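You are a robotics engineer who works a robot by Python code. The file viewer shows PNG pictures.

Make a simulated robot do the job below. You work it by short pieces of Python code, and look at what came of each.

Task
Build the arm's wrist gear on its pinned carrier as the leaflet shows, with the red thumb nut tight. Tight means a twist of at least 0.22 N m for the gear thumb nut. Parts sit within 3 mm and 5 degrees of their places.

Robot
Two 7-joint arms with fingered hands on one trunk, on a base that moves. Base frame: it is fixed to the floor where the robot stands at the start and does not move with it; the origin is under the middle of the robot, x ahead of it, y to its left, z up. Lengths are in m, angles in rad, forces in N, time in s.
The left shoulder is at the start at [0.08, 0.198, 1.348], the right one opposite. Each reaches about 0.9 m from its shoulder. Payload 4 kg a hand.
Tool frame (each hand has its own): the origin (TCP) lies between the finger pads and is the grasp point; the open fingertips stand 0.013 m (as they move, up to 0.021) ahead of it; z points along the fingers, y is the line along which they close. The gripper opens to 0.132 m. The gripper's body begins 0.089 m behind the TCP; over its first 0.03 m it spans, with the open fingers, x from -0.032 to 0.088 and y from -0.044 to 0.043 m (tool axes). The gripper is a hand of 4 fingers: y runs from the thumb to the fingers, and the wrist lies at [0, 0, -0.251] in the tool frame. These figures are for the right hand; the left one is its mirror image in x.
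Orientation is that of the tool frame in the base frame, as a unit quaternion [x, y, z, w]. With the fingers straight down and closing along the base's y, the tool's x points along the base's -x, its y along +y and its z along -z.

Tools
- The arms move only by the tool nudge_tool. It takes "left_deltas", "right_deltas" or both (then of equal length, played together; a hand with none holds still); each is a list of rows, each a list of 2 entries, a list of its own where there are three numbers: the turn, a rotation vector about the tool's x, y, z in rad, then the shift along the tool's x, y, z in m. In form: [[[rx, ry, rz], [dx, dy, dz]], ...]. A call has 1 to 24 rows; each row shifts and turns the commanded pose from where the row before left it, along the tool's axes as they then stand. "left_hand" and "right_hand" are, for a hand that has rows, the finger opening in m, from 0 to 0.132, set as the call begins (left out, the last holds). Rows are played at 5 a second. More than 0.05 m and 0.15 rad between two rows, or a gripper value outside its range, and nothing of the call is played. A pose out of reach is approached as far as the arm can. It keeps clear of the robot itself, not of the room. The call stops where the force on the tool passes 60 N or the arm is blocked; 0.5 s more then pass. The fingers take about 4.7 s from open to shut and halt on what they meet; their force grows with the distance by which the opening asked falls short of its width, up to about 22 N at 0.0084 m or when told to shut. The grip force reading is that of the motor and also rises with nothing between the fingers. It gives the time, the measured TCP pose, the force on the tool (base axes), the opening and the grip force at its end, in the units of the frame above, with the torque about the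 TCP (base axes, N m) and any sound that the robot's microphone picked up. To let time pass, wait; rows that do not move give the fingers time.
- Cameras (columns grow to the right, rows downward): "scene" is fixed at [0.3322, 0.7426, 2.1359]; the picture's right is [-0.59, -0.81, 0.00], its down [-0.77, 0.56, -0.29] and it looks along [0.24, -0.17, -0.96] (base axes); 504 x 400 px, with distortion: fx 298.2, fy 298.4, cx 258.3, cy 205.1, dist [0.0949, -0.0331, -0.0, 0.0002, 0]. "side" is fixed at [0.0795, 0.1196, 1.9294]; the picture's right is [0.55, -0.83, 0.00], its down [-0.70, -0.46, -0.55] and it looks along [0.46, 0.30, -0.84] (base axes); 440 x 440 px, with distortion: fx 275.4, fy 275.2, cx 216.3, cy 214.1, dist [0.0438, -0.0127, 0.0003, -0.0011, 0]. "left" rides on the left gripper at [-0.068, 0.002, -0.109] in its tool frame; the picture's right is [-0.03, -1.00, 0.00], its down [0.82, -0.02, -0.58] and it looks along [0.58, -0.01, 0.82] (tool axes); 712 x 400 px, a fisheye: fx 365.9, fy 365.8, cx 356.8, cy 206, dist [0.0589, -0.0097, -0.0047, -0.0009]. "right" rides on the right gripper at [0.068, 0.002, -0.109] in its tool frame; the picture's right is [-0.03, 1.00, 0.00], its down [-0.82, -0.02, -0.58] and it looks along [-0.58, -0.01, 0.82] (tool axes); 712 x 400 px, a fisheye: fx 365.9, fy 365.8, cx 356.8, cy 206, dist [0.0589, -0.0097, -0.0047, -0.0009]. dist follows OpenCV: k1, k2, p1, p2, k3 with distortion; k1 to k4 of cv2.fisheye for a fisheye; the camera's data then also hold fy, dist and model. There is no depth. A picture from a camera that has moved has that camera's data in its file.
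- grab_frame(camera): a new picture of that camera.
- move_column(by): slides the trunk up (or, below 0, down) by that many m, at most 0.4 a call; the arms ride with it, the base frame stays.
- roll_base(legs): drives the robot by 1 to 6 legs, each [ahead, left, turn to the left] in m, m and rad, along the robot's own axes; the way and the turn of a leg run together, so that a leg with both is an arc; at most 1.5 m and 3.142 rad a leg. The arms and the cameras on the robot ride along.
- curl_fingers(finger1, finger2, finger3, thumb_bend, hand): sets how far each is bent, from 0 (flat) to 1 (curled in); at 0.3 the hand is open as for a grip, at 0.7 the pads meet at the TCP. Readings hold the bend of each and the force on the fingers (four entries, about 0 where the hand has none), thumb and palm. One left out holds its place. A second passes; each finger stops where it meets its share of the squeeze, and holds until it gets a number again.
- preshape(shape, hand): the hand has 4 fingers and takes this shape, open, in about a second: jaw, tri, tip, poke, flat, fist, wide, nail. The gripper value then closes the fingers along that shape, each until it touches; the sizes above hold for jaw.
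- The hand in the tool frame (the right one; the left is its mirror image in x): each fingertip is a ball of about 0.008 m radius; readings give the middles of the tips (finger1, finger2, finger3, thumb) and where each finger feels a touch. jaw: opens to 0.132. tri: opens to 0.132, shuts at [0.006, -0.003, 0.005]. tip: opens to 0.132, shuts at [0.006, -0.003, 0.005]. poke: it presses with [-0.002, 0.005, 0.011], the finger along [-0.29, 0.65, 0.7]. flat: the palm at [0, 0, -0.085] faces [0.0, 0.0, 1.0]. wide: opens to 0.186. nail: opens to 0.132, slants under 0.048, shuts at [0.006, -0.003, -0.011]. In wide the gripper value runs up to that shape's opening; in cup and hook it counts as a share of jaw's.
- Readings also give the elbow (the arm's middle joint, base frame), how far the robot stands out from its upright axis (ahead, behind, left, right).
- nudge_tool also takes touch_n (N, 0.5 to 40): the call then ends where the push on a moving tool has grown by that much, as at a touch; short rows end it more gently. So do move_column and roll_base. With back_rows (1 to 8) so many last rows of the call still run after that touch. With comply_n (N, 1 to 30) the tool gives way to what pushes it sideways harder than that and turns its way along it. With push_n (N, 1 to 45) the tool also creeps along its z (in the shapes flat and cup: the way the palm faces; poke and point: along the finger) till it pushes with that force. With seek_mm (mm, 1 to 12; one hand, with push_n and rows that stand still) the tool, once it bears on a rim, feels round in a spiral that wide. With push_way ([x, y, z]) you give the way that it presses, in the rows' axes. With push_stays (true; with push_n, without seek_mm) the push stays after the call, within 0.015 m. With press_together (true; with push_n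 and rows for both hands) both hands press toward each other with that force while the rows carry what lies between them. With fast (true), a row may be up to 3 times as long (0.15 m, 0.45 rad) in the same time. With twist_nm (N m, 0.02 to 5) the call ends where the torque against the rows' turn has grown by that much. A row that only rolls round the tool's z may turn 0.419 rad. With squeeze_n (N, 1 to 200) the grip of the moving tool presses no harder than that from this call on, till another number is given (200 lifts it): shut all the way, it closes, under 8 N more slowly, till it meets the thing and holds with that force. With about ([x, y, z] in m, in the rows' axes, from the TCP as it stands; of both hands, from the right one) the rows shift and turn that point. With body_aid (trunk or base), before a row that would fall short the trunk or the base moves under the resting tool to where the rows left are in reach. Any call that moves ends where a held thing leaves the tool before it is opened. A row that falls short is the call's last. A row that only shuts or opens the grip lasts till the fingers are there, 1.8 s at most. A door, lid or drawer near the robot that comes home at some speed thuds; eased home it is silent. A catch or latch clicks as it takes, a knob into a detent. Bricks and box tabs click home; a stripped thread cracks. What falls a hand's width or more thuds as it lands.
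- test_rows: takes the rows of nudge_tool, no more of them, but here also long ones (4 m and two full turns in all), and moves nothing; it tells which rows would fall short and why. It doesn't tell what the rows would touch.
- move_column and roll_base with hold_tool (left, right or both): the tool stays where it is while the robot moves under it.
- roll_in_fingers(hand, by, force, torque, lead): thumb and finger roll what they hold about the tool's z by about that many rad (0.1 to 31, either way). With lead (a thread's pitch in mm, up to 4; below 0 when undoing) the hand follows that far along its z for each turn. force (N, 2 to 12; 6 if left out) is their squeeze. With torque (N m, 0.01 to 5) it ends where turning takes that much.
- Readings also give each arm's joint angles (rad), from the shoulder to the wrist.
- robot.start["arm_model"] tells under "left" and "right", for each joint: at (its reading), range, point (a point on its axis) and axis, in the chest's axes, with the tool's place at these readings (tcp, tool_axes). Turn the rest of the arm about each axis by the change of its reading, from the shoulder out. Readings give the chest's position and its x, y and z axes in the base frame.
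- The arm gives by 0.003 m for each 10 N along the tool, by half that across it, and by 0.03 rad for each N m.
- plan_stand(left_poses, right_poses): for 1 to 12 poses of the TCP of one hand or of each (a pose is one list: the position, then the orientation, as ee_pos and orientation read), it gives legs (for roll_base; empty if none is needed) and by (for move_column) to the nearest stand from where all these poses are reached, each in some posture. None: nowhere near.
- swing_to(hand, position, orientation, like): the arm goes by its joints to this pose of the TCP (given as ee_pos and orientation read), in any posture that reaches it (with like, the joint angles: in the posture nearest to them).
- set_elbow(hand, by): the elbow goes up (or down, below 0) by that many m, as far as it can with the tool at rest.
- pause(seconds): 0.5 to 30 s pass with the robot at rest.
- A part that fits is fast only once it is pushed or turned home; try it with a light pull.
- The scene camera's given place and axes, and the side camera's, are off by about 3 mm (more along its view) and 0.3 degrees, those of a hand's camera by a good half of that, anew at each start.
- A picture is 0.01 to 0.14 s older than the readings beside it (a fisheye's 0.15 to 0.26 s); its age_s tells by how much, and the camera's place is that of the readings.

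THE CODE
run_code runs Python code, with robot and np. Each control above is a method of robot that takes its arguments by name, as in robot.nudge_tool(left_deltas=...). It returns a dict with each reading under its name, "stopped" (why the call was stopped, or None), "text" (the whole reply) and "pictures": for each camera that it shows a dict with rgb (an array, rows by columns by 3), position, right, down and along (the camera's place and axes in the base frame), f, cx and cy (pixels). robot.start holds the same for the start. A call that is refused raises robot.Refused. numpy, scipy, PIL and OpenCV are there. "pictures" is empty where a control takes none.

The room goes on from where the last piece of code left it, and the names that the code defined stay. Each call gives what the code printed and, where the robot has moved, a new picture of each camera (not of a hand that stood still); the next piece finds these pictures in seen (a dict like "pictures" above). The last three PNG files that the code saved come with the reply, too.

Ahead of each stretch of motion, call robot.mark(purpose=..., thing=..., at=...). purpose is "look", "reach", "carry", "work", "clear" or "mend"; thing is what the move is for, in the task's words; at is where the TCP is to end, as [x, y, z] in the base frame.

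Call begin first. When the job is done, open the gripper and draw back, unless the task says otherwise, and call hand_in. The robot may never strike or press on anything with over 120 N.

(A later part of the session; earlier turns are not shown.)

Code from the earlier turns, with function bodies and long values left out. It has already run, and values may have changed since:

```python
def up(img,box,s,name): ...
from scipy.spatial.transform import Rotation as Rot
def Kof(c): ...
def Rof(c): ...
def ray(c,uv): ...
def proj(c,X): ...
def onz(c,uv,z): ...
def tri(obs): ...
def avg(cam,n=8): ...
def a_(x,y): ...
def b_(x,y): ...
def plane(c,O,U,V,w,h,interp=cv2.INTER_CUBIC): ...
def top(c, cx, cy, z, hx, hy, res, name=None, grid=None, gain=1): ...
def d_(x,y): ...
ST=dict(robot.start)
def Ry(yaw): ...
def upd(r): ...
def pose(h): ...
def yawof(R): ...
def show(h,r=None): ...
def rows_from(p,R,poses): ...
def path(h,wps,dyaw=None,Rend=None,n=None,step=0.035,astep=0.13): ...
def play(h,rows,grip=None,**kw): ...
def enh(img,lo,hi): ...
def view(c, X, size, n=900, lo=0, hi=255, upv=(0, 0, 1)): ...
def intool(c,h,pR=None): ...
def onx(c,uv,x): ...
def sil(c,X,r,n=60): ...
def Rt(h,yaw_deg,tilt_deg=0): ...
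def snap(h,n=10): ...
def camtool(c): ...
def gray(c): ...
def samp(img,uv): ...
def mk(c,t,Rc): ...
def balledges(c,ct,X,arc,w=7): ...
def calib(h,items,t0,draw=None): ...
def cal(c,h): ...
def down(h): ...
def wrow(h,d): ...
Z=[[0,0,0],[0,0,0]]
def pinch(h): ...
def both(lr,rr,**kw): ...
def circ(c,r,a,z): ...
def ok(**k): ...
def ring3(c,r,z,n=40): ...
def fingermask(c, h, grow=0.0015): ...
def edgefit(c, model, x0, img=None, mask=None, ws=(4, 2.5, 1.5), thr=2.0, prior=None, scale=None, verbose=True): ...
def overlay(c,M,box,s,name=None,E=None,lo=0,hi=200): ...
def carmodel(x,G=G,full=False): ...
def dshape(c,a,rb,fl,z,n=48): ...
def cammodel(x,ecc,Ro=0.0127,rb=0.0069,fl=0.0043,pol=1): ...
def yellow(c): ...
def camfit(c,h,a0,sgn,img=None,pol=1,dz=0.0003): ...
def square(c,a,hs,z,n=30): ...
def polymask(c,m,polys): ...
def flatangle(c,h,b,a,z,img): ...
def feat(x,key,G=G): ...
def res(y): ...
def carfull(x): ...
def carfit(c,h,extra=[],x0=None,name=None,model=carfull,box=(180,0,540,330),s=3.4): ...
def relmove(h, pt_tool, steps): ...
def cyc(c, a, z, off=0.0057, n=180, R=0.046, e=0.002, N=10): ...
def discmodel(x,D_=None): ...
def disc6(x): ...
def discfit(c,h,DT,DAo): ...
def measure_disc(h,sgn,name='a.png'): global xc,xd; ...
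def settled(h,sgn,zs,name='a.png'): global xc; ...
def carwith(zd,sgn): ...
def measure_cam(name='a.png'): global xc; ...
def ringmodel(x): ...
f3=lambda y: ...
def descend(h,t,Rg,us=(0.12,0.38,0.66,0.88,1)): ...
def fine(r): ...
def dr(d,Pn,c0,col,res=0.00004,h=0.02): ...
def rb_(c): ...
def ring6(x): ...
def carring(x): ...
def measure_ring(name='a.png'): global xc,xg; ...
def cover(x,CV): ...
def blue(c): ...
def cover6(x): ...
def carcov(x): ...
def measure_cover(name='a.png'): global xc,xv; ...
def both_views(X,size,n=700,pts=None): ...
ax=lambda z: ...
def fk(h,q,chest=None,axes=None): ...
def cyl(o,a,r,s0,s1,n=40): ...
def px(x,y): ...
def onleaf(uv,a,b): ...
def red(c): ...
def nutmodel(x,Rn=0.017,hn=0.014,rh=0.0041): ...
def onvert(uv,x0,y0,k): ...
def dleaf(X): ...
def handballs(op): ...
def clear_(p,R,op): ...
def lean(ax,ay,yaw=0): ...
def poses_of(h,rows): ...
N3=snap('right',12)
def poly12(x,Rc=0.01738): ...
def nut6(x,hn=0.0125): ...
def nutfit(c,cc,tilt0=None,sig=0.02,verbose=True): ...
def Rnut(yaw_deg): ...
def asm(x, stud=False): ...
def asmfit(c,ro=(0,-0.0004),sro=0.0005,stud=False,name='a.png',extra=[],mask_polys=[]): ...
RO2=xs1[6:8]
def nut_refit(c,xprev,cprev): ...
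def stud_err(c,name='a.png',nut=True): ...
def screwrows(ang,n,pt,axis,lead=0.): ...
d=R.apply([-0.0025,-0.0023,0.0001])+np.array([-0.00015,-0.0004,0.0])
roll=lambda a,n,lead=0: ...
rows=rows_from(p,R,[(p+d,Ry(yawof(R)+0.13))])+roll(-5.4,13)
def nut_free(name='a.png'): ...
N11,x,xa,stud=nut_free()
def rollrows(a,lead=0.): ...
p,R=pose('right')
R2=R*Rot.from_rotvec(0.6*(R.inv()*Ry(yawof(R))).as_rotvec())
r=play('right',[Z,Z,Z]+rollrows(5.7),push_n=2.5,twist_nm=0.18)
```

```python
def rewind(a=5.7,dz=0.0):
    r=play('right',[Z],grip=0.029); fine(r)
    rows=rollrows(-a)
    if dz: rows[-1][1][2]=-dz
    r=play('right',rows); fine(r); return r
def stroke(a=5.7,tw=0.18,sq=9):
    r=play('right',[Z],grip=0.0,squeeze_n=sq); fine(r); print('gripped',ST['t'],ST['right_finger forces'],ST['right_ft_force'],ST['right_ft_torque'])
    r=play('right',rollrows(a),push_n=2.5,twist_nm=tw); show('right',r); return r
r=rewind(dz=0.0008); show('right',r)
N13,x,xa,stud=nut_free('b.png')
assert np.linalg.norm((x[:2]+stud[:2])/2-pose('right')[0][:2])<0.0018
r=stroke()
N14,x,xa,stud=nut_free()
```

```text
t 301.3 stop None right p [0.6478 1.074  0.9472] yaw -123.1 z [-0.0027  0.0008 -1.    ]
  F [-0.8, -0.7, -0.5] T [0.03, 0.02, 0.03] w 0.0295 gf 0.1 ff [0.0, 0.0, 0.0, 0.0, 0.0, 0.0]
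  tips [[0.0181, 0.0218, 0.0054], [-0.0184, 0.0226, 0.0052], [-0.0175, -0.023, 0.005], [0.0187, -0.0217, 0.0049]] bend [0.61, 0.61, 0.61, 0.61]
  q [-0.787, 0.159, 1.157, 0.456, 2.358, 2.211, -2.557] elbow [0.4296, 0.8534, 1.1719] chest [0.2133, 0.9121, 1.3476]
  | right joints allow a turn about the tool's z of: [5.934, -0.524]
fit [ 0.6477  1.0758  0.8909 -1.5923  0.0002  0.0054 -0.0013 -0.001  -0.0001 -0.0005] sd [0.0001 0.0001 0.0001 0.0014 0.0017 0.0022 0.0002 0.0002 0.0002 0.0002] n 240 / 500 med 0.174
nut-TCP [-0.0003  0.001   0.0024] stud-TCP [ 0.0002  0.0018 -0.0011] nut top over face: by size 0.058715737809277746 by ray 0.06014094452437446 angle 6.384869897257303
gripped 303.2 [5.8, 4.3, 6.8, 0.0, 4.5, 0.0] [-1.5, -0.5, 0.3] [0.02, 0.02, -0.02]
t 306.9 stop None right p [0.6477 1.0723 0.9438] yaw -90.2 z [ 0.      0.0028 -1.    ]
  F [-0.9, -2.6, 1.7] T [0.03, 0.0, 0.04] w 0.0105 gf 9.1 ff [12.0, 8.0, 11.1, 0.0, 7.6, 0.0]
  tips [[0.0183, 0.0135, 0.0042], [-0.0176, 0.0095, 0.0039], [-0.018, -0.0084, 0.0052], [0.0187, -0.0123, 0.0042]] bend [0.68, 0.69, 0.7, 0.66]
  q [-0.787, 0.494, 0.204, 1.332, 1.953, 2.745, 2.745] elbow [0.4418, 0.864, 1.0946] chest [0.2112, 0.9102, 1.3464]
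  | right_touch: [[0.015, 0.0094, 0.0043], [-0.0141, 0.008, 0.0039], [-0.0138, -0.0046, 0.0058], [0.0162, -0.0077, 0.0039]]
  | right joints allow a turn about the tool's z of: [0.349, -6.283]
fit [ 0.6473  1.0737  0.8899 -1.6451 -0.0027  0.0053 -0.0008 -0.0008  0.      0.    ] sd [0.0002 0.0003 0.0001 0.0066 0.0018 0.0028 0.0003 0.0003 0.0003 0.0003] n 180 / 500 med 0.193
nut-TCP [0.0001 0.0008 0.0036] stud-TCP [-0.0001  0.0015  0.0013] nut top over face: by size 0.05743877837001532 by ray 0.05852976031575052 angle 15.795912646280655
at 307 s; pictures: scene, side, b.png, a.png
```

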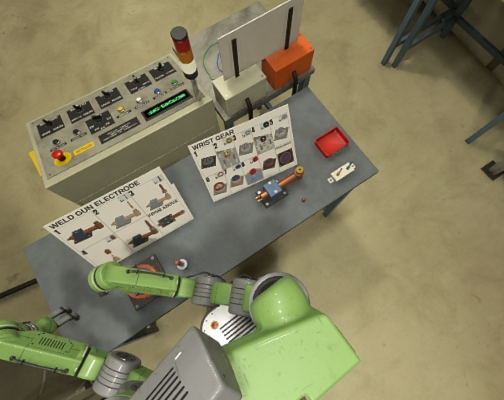

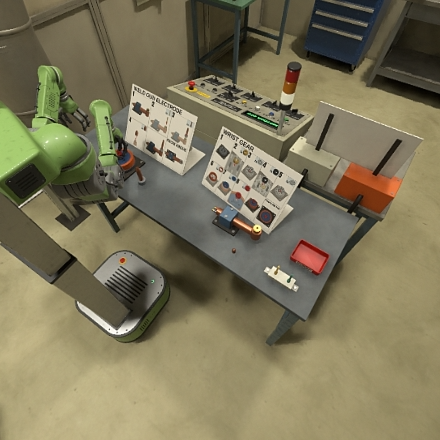

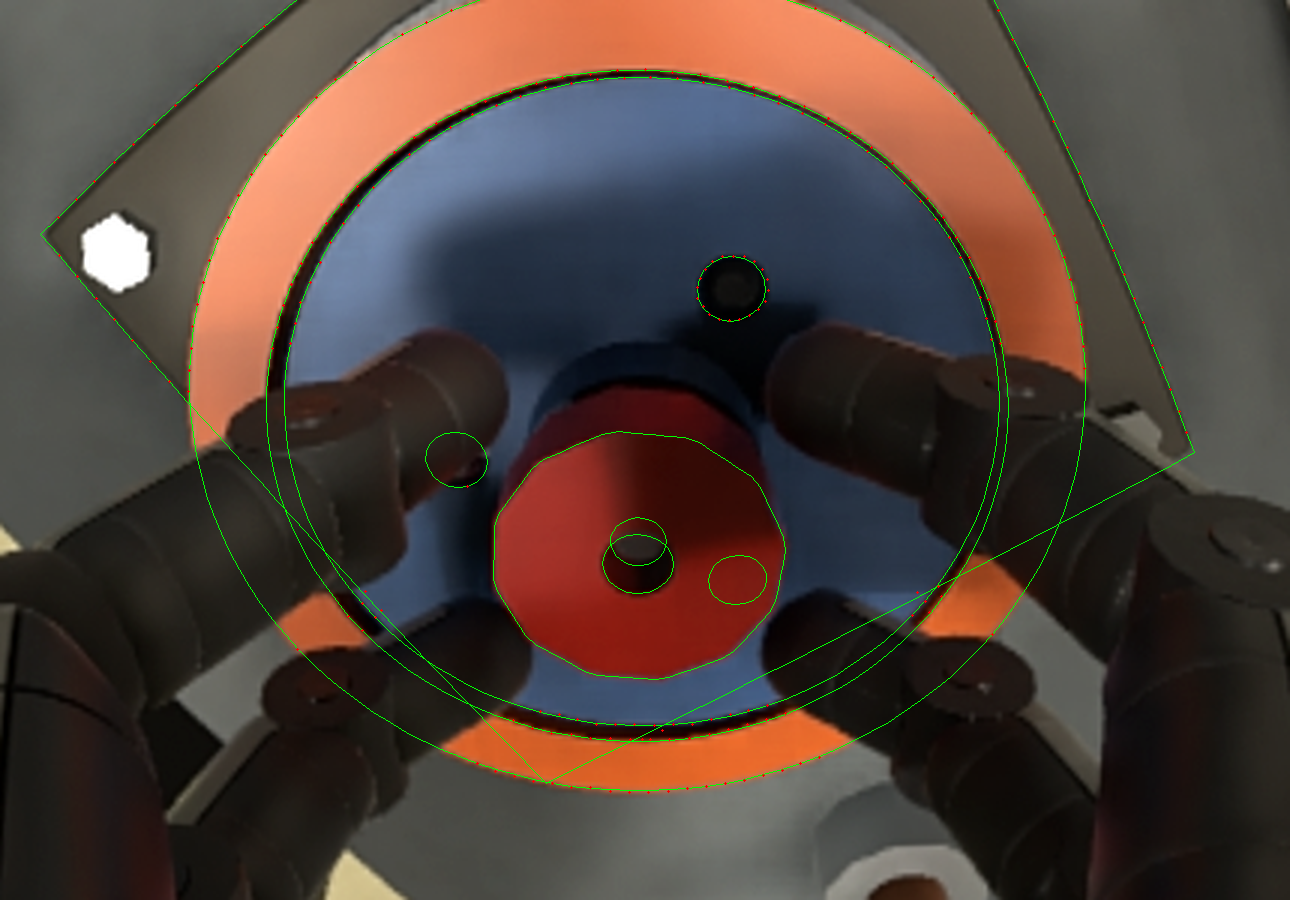

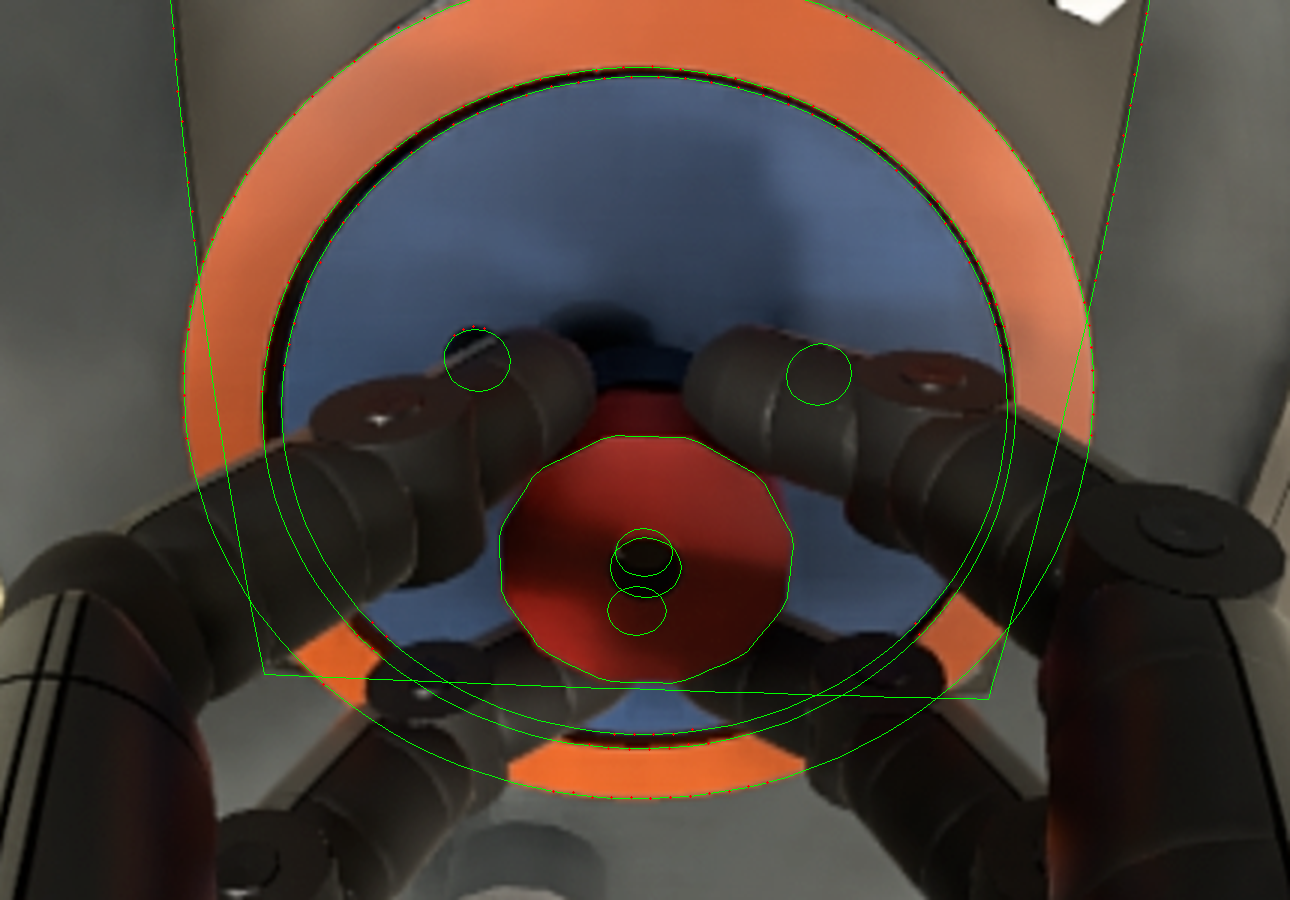

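```python
def nut_h(c,name):
    cc=cal(c,'right'); p,R=c['pose']; best=None; fm=fingermask(c,'right',-0.0003)
    for a in np.radians([0,10,20]):
        x,E=edgefit(cc,lambda y:nut6(np.r_[y,0,0]),np.r_[p,a],img=red(c),mask=fm,ws=(6,3,2,1.5),verbose=False)
        uv=proj(cc,np.vstack([q[0] for q in nut6(np.r_[x,0,0])])); sc=np.minimum(np.min(np.linalg.norm(E[:,None]-uv[None],axis=2),1),0.8).mean()-0.003*len(E)
        if best is None or sc<best[0]: best=(sc,x)
    x=best[1]; P=poly12(x); u=(np.array(cc['position'])-x[:3])[:2];u/=np.linalg.norm(u); keep=P[:,:2]@u>0.010
    mod=lambda h:[(P+x[:3]-[0,0,h[0]],1,keep)]
    h,E=edgefit(cc,mod,[0.0125],img=red(c),mask=fm,ws=(3,2)); overlay(cc,mod(h)+nut6(np.r_[x,0,0]),(290,100,420,230),7,name,E,hi=130); return h
print(nut_h(N3,'a.png'),nut_h(N11,'b.png'),nut_h(N13,'c.png'))
```

```text
fit [0.012] sd [0.0001] n 18 / 60 med 0.11
fit [0.0127] sd [0.0001] n 18 / 60 med 0.154
fit [0.0125] sd [0.0001] n 18 / 60 med 0.15
[0.012] [0.0127] [0.0125]
at 307 s; pictures: a.png, b.png, c.png
```

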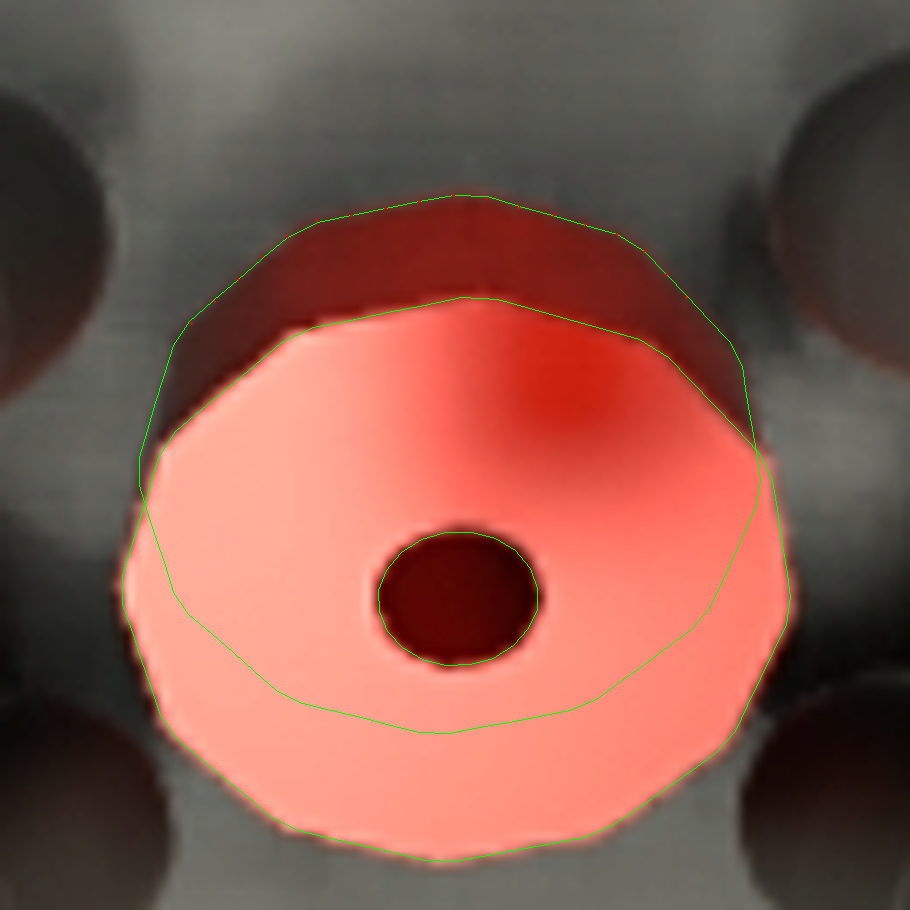

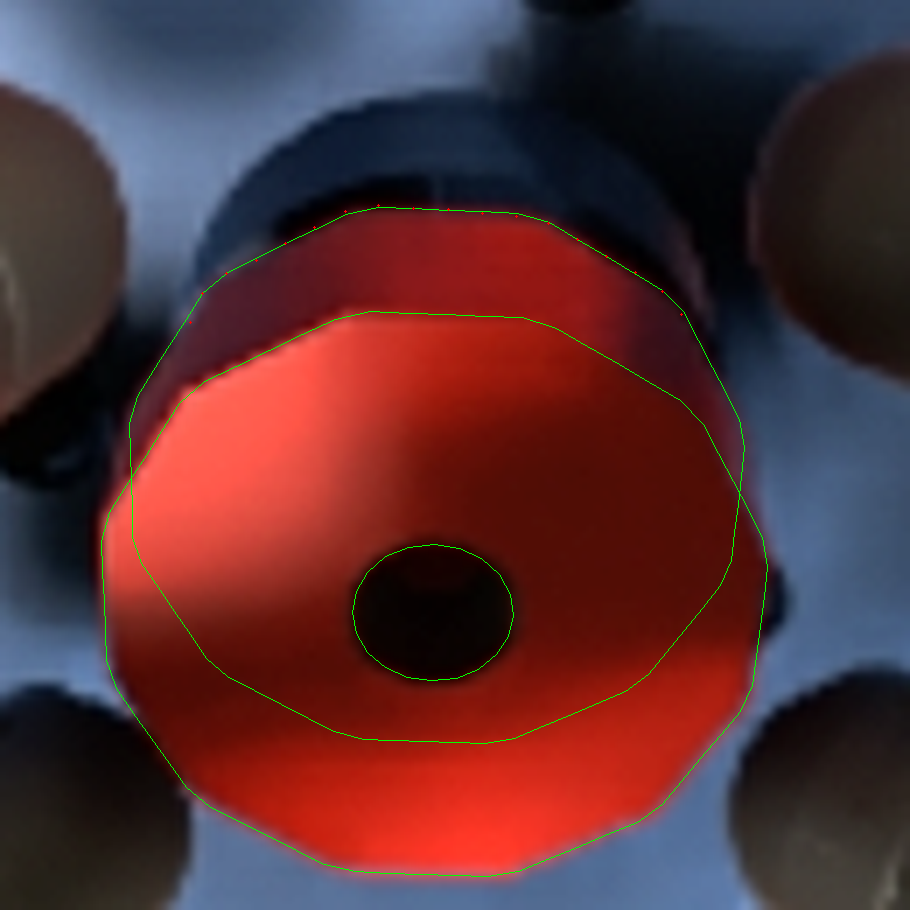

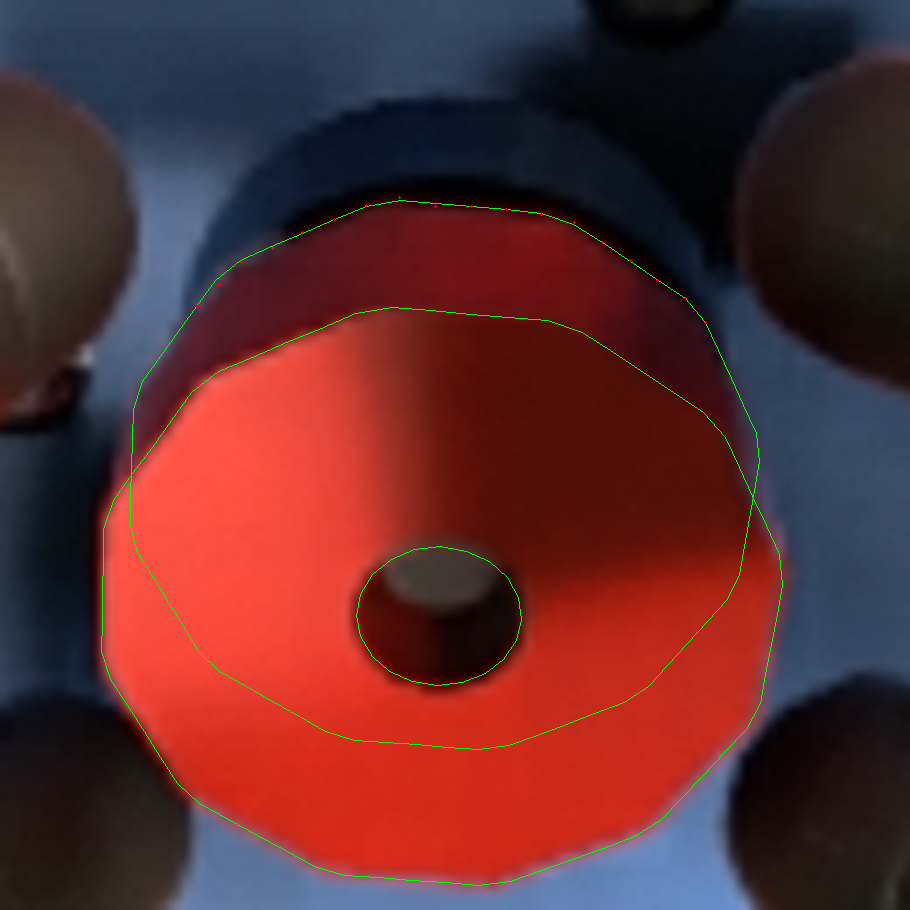

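```python
r=rewind(dz=0.002); show('right',r)
N15,x,xa,stud=nut_free('b.png')
assert np.linalg.norm((x[:2]+stud[:2])/2-pose('right')[0][:2])<0.002
r=stroke(tw=0.15)
N16,x,xa,stud=nut_free()
```

```text
t 311.9 stop None right p [0.648  1.071  0.9458] yaw -123.3 z [-0.0027  0.0008 -1.    ]
  F [0.0, -0.8, -0.2] T [0.01, 0.02, -0.03] w 0.0306 gf 0.1 ff [0.0, 0.1, 0.0, 0.0, 0.0, 0.0]
  tips [[0.0187, 0.0234, 0.0061], [-0.0184, 0.0233, 0.0062], [-0.0187, -0.0221, 0.0052], [0.0177, -0.0231, 0.0047]] bend [0.61, 0.61, 0.61, 0.6]
  q [-0.787, 0.168, 1.098, 0.532, 2.334, 2.251, -2.581] elbow [0.4337, 0.8571, 1.1663] chest [0.2129, 0.9111, 1.3459]
  | right joints allow a turn about the tool's z of: [5.934, -0.524]
fit [ 0.6475  1.0726  0.8912 -1.6191 -0.0014  0.0052 -0.0012 -0.0008 -0.0001 -0.0002] sd [0.0001 0.0001 0.0001 0.0014 0.0016 0.0021 0.0002 0.0002 0.0002 0.0002] n 235 / 500 med 0.161
nut-TCP [-0.0006  0.0011  0.0031] stud-TCP [-0.0002  0.0017  0.0006] nut top over face: by size 0.05769284807438213 by ray 0.05871852325275806 angle 12.652469444444634
gripped 313.2 [6.0, 3.2, 4.9, 0.0, 4.8, 0.0] [-0.6, -1.5, -0.9] [0.0, -0.02, 0.01]
t 316.9 stop None right p [0.6497 1.0733 0.9424] yaw -90.4 z [ 0.0028 -0.     -1.    ]
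  F [2.2, 0.6, 2.6] T [-0.03, 0.01, 0.05] w 0.0103 gf 9.0 ff [11.0, 6.7, 8.6, 0.1, 10.1, 0.0]
  tips [[0.0182, 0.0119, 0.0047], [-0.0173, 0.007, 0.0042], [-0.0173, -0.0074, 0.0038], [0.019, -0.0135, 0.0043]] bend [0.67, 0.71, 0.7, 0.66]
  q [-0.787, 0.515, 0.157, 1.365, 1.944, 2.751, 2.744] elbow [0.4452, 0.8665, 1.0918] chest [0.2133, 0.9112, 1.3459]
  | right_touch: [[0.0149, 0.0077, 0.0053], [-0.0138, 0.0035, 0.0041], [-0.0129, -0.0075, 0.0044], [0.0149, -0.0103, 0.0041]]
  | right joints allow a turn about the tool's z of: [0.349, -6.283]
fit [ 0.648   1.0752  0.89   -1.6306 -0.0012  0.0055 -0.0012 -0.0009 -0.0003 -0.    ] sd [0.0002 0.0003 0.0001 0.0049 0.0017 0.0026 0.0003 0.0003 0.0003 0.0003] n 180 / 500 med 0.188
nut-TCP [-0.0016  0.001   0.0036] stud-TCP [-0.0014  0.002   0.0027] nut top over face: by size 0.05608073881138309 by ray 0.05762364137208875 angle 18.0389964735339
at 317 s; pictures: scene, side, b.png, a.png
```

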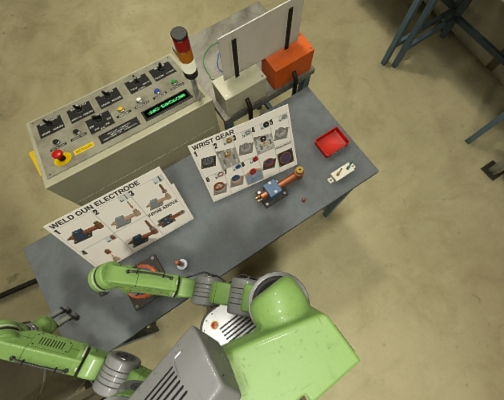

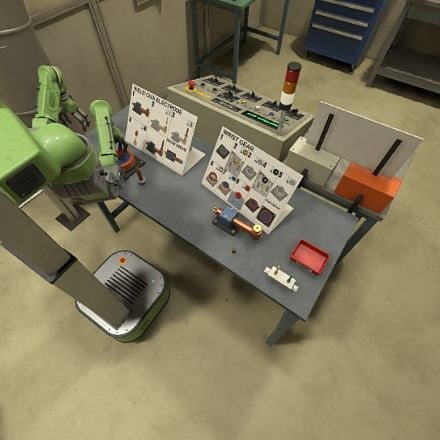

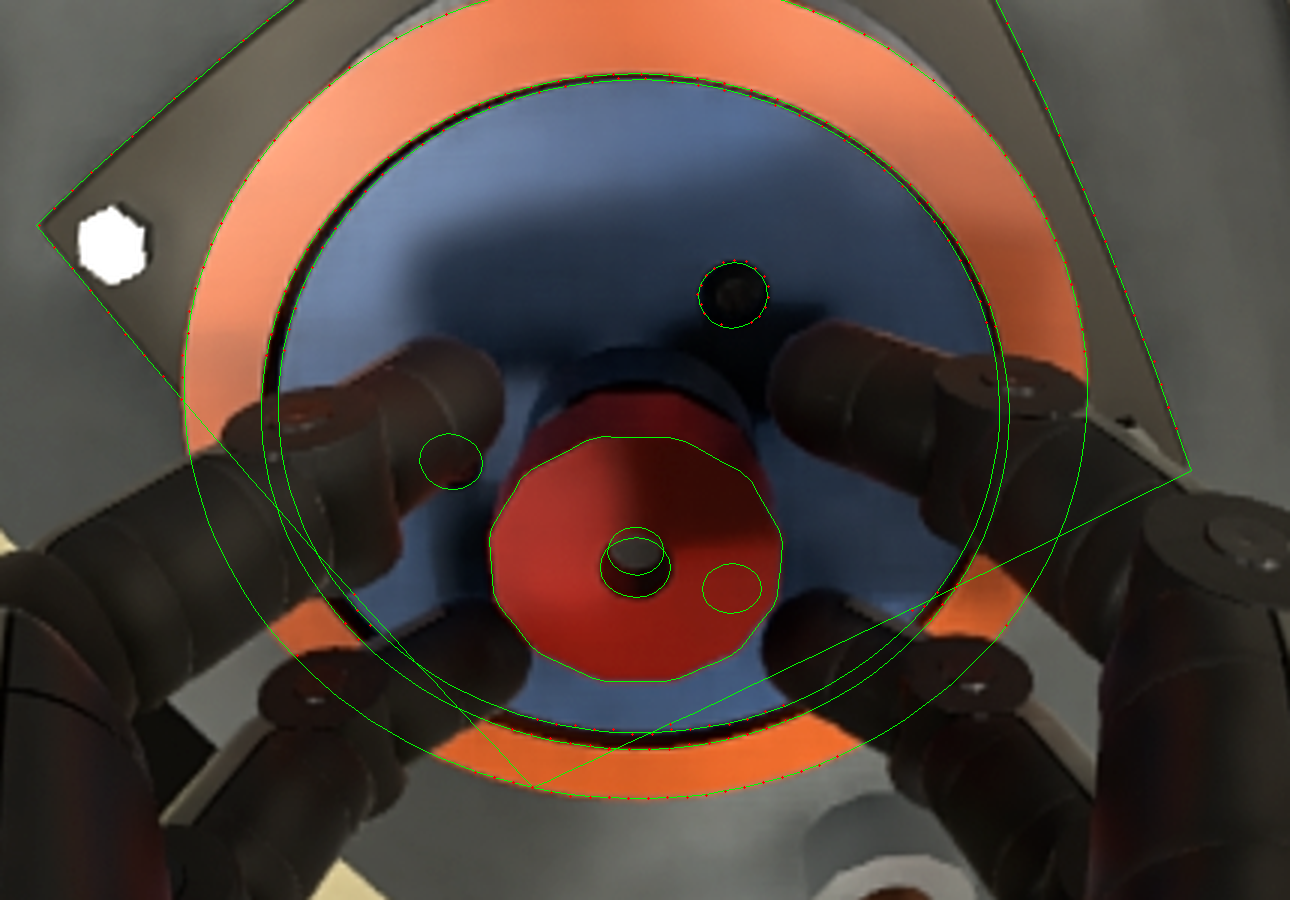

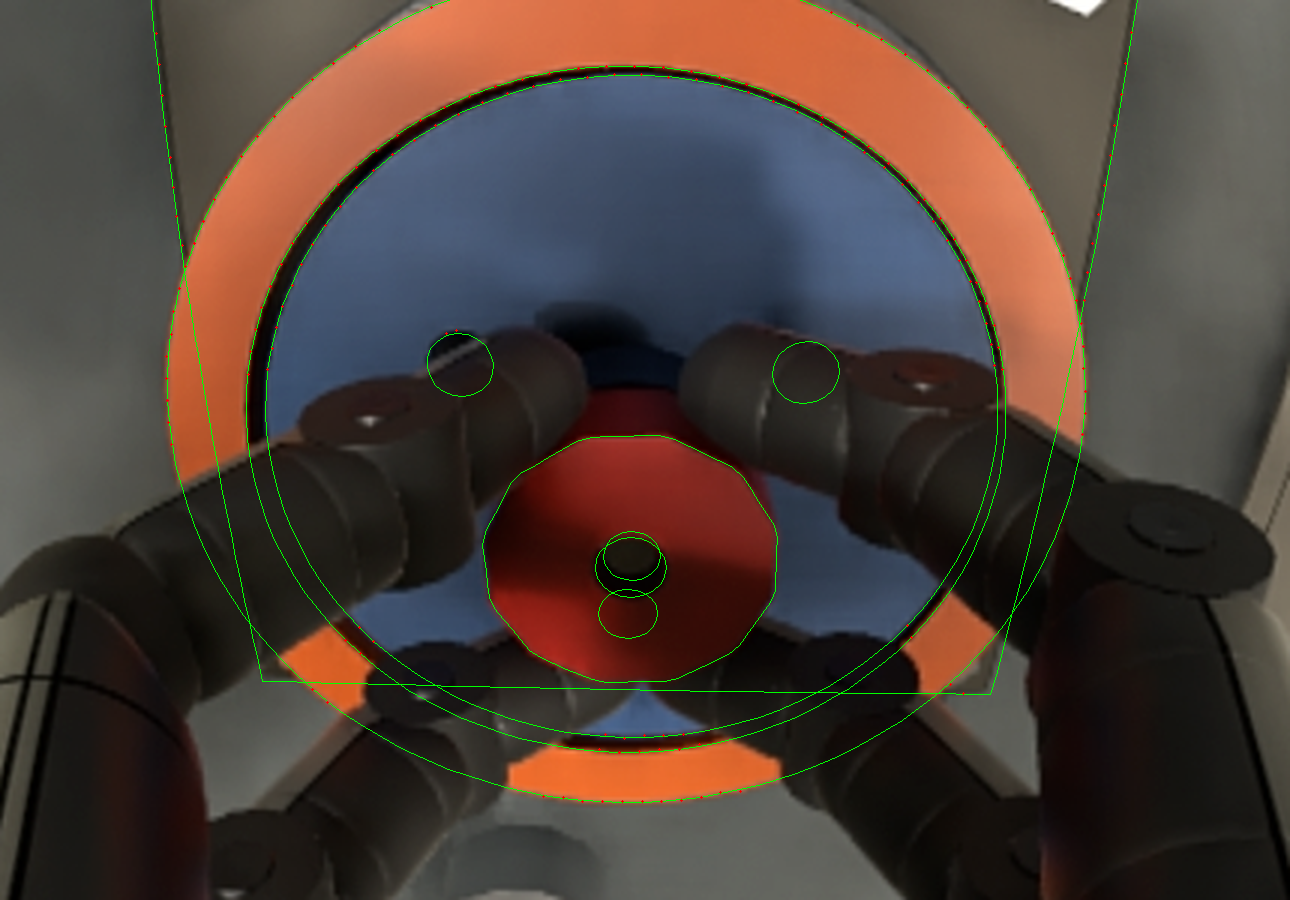

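```python
def rewind(a=5.7,d=(0,0,0)):
    r=play('right',[Z],grip=0.029); fine(r)
    rows=rollrows(-a); R_=poses_of('right',rows)[-2][1]
    for w in rows[:-1]: w[1][2]=-d[2]/(len(rows)-1)
    rows[-1][1]=R_.inv().apply([d[0],d[1],0]).tolist()
    r=play('right',rows); fine(r); return r
r=rewind(d=(-0.0008,0.0009,0.0038)); show('right',r)
N17,x,xa,stud=nut_free('b.png')
assert np.linalg.norm((x[:2]+stud[:2])/2-pose('right')[0][:2])<0.002 and -0.0015<x[2]-pose('right')[0][2]<0.003
r=stroke(tw=0.15)
N18,x,xa,stud=nut_free()
```

```text
t 322.6 stop None right p [0.647  1.0735 0.9454] yaw -123.1 z [-0.0035 -0.0019 -1.    ]
  F [0.3, 1.2, 0.6] T [-0.03, -0.02, 0.0] w 0.029 gf 0.0 ff [0.1, 0.1, 0.0, 0.0, 0.0, 0.0]
  tips [[0.0179, 0.022, 0.0055], [-0.0186, 0.022, 0.0054], [-0.0188, -0.0232, 0.0053], [0.0186, -0.0232, 0.0044]] bend [0.61, 0.61, 0.61, 0.61]
  q [-0.789, 0.18, 1.063, 0.567, 2.316, 2.279, -2.597] elbow [0.43, 0.8548, 1.1587] chest [0.2129, 0.9113, 1.3459]
  | right joints allow a turn about the tool's z of: [5.934, -0.524]
fit [ 0.6476  1.0745  0.8906 -1.6173  0.0009  0.0028 -0.0013 -0.001  -0.0001 -0.0002] sd [0.0001 0.0001 0.0001 0.0015 0.0017 0.0021 0.0002 0.0002 0.0002 0.0002] n 243 / 500 med 0.177
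nut-TCP [0.0003 0.0003 0.0018] stud-TCP [0.0007 0.001  0.0004] nut top over face: by size 0.05657059520841545 by ray 0.05771845053785918 angle 16.133923897762415
gripped 324.5 [8.1, 6.6, 8.0, 0.0, 6.0, 0.0] [0.1, -2.9, -0.3] [0.01, 0.01, -0.02]
t 327.4 stop stopped in row 12 (right hand): the torque grew by the amount asked; the commanded pose is now the measured one right p [0.6506 1.0774 0.9417] yaw 12.2 z [ 0.0042 -0.0016 -1.    ]
  F [3.3, 1.5, -0.7] T [0.09, -0.06, -0.14] w 0.0096 gf 8.4 ff [7.0, 0.0, 16.2, 0.1, 10.5, 0.0]
  tips [[0.0171, 0.013, 0.0037], [-0.0177, 0.007, 0.0055], [-0.0178, -0.0041, 0.003], [0.0191, -0.013, 0.0045]] bend [0.67, 0.7, 0.72, 0.66]
  q [-0.791, 0.408, 0.41, 1.173, 2.053, 2.627, 1.065] elbow [0.437, 0.866, 1.1045] chest [0.2133, 0.9118, 1.3458]
  | right_touch: [[0.0144, 0.0084, 0.0039], -, [-0.0152, -0.0017, 0.0039], [0.0158, -0.0091, 0.0047]]
  | right joints allow a turn about the tool's z of: [2.094, -4.363]
  | stopped in row 12 (right hand): the torque grew by the amount asked; the commanded pose is now the measured one
fit [ 0.6486  1.0744  0.8899 -1.5758 -0.0088 -0.0055 -0.0002 -0.0001  0.0001  0.    ] sd [0.0004 0.0002 0.0001 0.0035 0.0025 0.002  0.0004 0.0002 0.0004 0.0002] n 189 / 500 med 0.184
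nut-TCP [ 0.0001 -0.0002 -0.0006] stud-TCP [-0.0023 -0.0026  0.0034] nut top over face: by size 0.05120680436630176 by ray 0.0555243781184257 angle 27.31579591632368
at 327 s; pictures: scene, right, side, b.png, a.png
```

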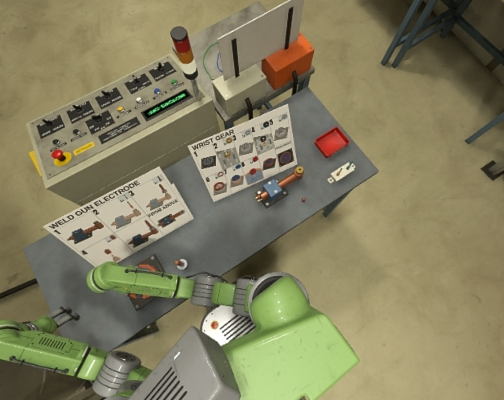

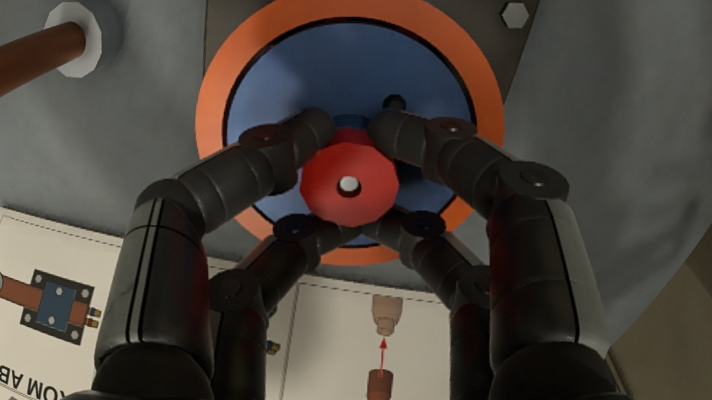

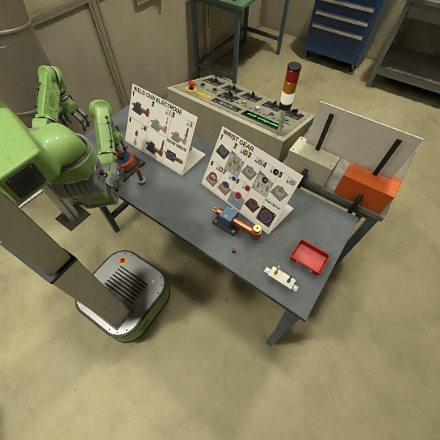

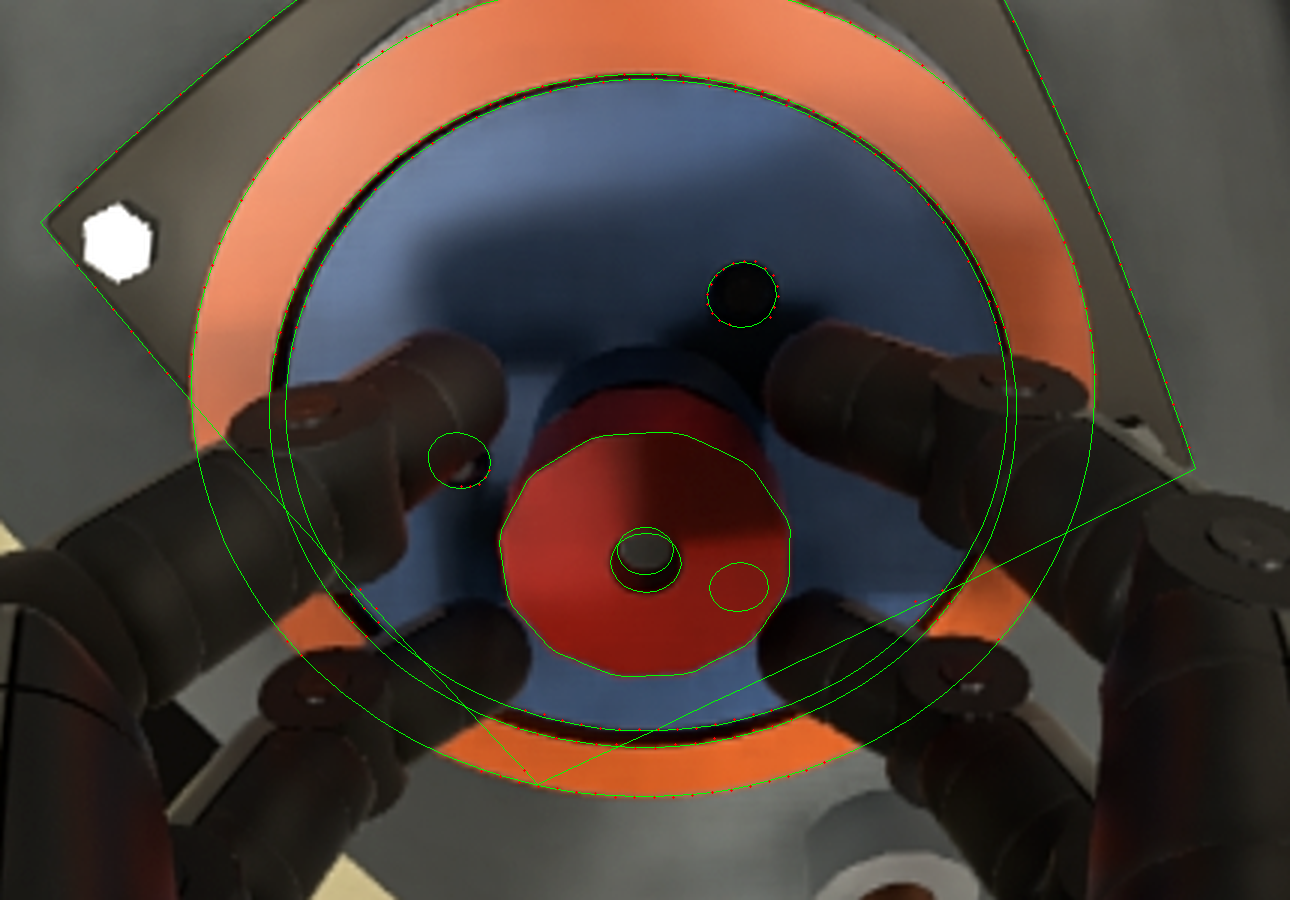

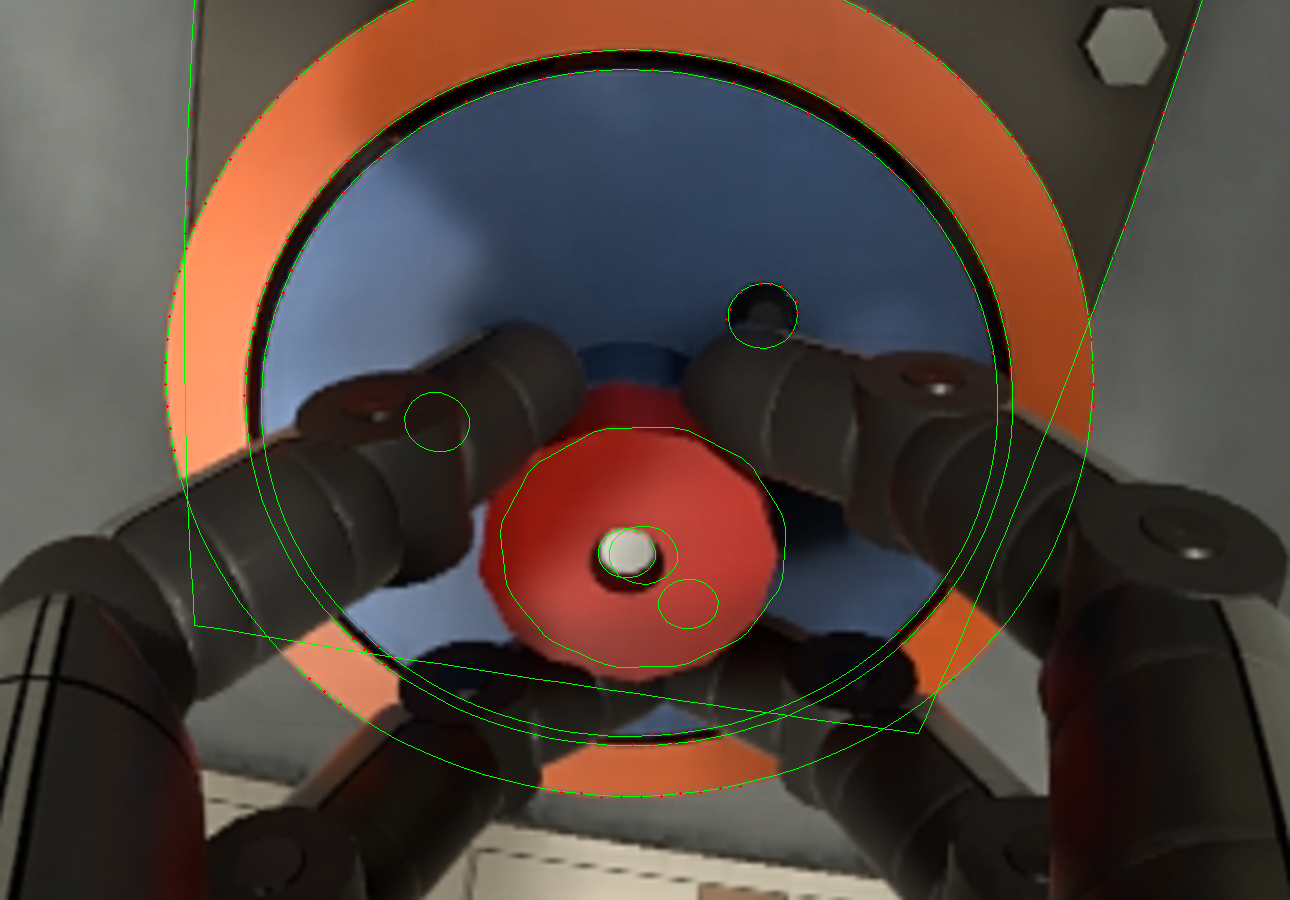

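```python
print(r['text'])
cc=cal(N18,'right'); p,R=N18['pose']; fm=fingermask(N18,'right',-0.0003)
for a in np.radians([0,10,20]):
    x,E=edgefit(cc,lambda y:nut6(np.r_[y,0,0]),np.r_[stud+[0,0,0.001],a],img=red(N18),mask=fm,ws=(4,3,2,1.5))
print(x[:3]-p,x[2]-xa[2]); overlay(cc,nut6(np.r_[x,0,0]),(290,100,420,230),7,'a.png',E,hi=200)
```

```text
t: 327.4
left_ee_pos: [0.6498, 1.3391, 0.9988]
left_orientation: [0.985, 0.172, 0.003, 0.002]
left_ft_force: [0.7, 0.1, -0.1]
left_ft_torque: [-0.02, -0.02, 0.0]
left_width: 0.0818
left_grip_force: 0.1
left_shape: jaw
left_bend: [0.45, 0.45, 0.45, 0.46]
left_finger forces: [0.0, 0.0, 0.0, 0.1, 0.0, 0.0]
left_fingertips: [[-0.0186, 0.0489, 0.0053], [0.0181, 0.0488, 0.0052], [0.0179, -0.0484, 0.0064], [-0.0186, -0.0491, 0.0049]]
left_joint angles: [0.572, -0.237, 1.464, 0.763, 2.066, 2.621, 0.262]
left_elbow: [0.399, 1.1777, 1.1587]
right_ee_pos: [0.6506, 1.0774, 0.9417]
right_orientation: [-0.106, 0.994, -0.001, 0.002]
right_ft_force: [3.3, 1.5, -0.7]
right_ft_torque: [0.09, -0.06, -0.14]
right_width: 0.0096
right_grip_force: 8.4
right_shape: jaw
right_bend: [0.67, 0.7, 0.72, 0.66]
right_finger forces: [7.0, 0.0, 16.2, 0.1, 10.5, 0.0]
right_fingertips: [[0.0171, 0.013, 0.0037], [-0.0177, 0.007, 0.0055], [-0.0178, -0.0041, 0.003], [0.0191, -0.013, 0.0045]]
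right_touch: [[0.0144, 0.0084, 0.0039], -, [-0.0152, -0.0017, 0.0039], [0.0158, -0.0091, 0.0047]]
right_joint angles: [-0.791, 0.408, 0.41, 1.173, 2.053, 2.627, 1.065]
right_elbow: [0.437, 0.866, 1.1045]
right joints allow a turn about the tool's z of: [2.094, -4.363]
trunk travel left (down, up): [-0.756, 0.084]
robot x, y, heading: [0.215, 0.9102, -0.001]
stands out: [0.492, 0.275, 0.507, 0.291]
chest position: [0.2133, 0.9118, 1.3458]
chest axes: [[1.0, 0.0023, -0.0023], [-0.0023, 1.0, -0.0021], [0.0023, 0.0021, 1.0]]
stopped in row 12 (right hand): the torque grew by the amount asked; the commanded pose is now the measured one
fit [       0.649         1.0752        0.9458 -5929655.4299] sd [0.0004 0.0001 0.0006 0.058 ] n 48 / 80 med 0.426
fit [0.6492 1.0751 0.9455 0.2544] sd [0.0002 0.     0.0003 0.0246] n 48 / 80 med 0.29
fit [0.6492 1.0751 0.9456 0.265 ] sd [0.0002 0.     0.0003 0.0237] n 48 / 80 med 0.262
[-0.0014 -0.0023  0.0039] 0.055735365979644125
at 327 s; pictures: a.png
```

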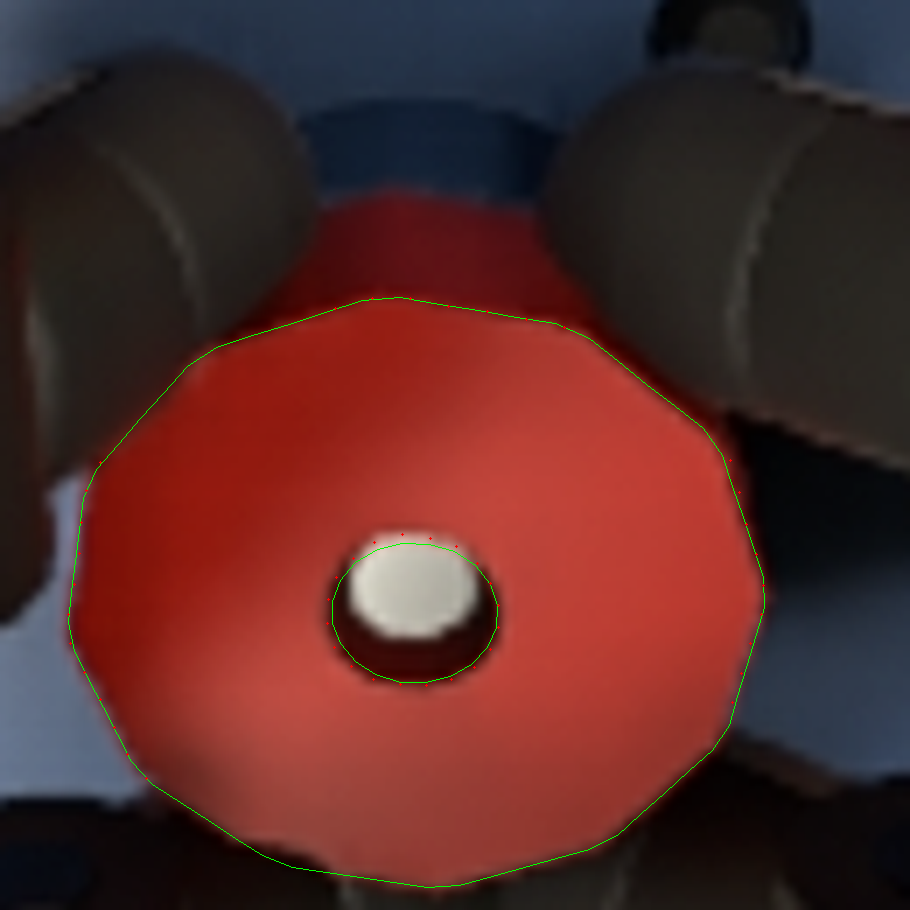

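```python
r=play('right',[Z],grip=0.029); fine(r)
r=play('right',[wrow('right',np.array([-0.0014,-0.0022,0.0032]))]); fine(r); show('right',r)
N19,x19,xa19,stud=nut_free('b.png')
d=x19[:3]-pose('right')[0]
assert np.linalg.norm(d[:2])<0.0015 and -0.0012<d[2]<0.002
r=play('right',[Z],grip=0.0,squeeze_n=13); show('right',r)
N20,x20,xa20,stud=nut_free('a.png')
```

```text
t 329.5 stop None right p [0.6479 1.0708 0.9478] yaw 12.4 z [ 0.002   0.0002 -1.    ]
  F [-0.5, -0.5, 1.2] T [-0.02, -0.01, 0.0] w 0.0281 gf 0.0 ff [0.1, 0.1, 0.1, 0.0, 0.0, 0.0]
  tips [[0.0179, 0.0216, 0.0058], [-0.0177, 0.0215, 0.0045], [-0.0181, -0.0231, 0.0053], [0.019, -0.023, 0.0043]] bend [0.61, 0.62, 0.61, 0.61]
  q [-0.789, 0.389, 0.442, 1.171, 2.025, 2.66, 1.03] elbow [0.4389, 0.8646, 1.1064] chest [0.213, 0.9113, 1.3459]
  | right joints allow a turn about the tool's z of: [2.094, -4.363]
fit [ 0.6474  1.0708  0.8931 -1.612  -0.0071 -0.0022 -0.0003 -0.0004  0.0001 -0.0004] sd [0.0002 0.0002 0.0001 0.0026 0.0026 0.0018 0.0002 0.0002 0.0002 0.0002] n 211 / 500 med 0.205
nut-TCP [0.0002 0.0003 0.0013] stud-TCP [-0.0007  0.0004  0.0004] nut top over face: by size 0.05603392385887762 by ray 0.057291570551972204 angle 15.904810649884283
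t 331.1 stop None right p [0.6477 1.0732 0.946 ] yaw 12.4 z [ 0.002   0.0002 -1.    ]
  F [-1.0, 3.1, -0.4] T [0.04, -0.02, -0.02] w 0.007 gf 13.4 ff [13.0, 11.9, 12.1, 0.0, 9.6, 0.0]
  tips [[0.0176, 0.0114, 0.005], [-0.0183, 0.0112, 0.0056], [-0.0179, -0.0114, 0.0046], [0.0202, -0.0077, 0.0043]] bend [0.68, 0.68, 0.68, 0.69]
  q [-0.789, 0.389, 0.44, 1.171, 2.026, 2.658, 1.033] elbow [0.4374, 0.865, 1.1029] chest [0.213, 0.913, 1.3469]
  | right_touch: [[0.0142, 0.009, 0.0052], [-0.0138, 0.0079, 0.0049], [-0.0152, -0.0078, 0.0053], [0.0153, -0.0049, 0.0039]]
  | right joints allow a turn about the tool's z of: [2.094, -4.363]
fit [ 0.6481  1.0736  0.8905 -1.6093 -0.0065 -0.0042 -0.0004 -0.0006  0.     -0.0006] sd [0.0002 0.0002 0.0001 0.0032 0.0034 0.0018 0.0003 0.0003 0.0003 0.0003] n 193 / 500 med 0.199
nut-TCP [0.001  0.0004 0.0004] stud-TCP [ 0.0001  0.0007 -0.0003] nut top over face: by size 0.05582211192682618 by ray 0.05707268718583902 angle 15.741444019008739
at 331 s; pictures: scene, right, side, b.png, a.png
```

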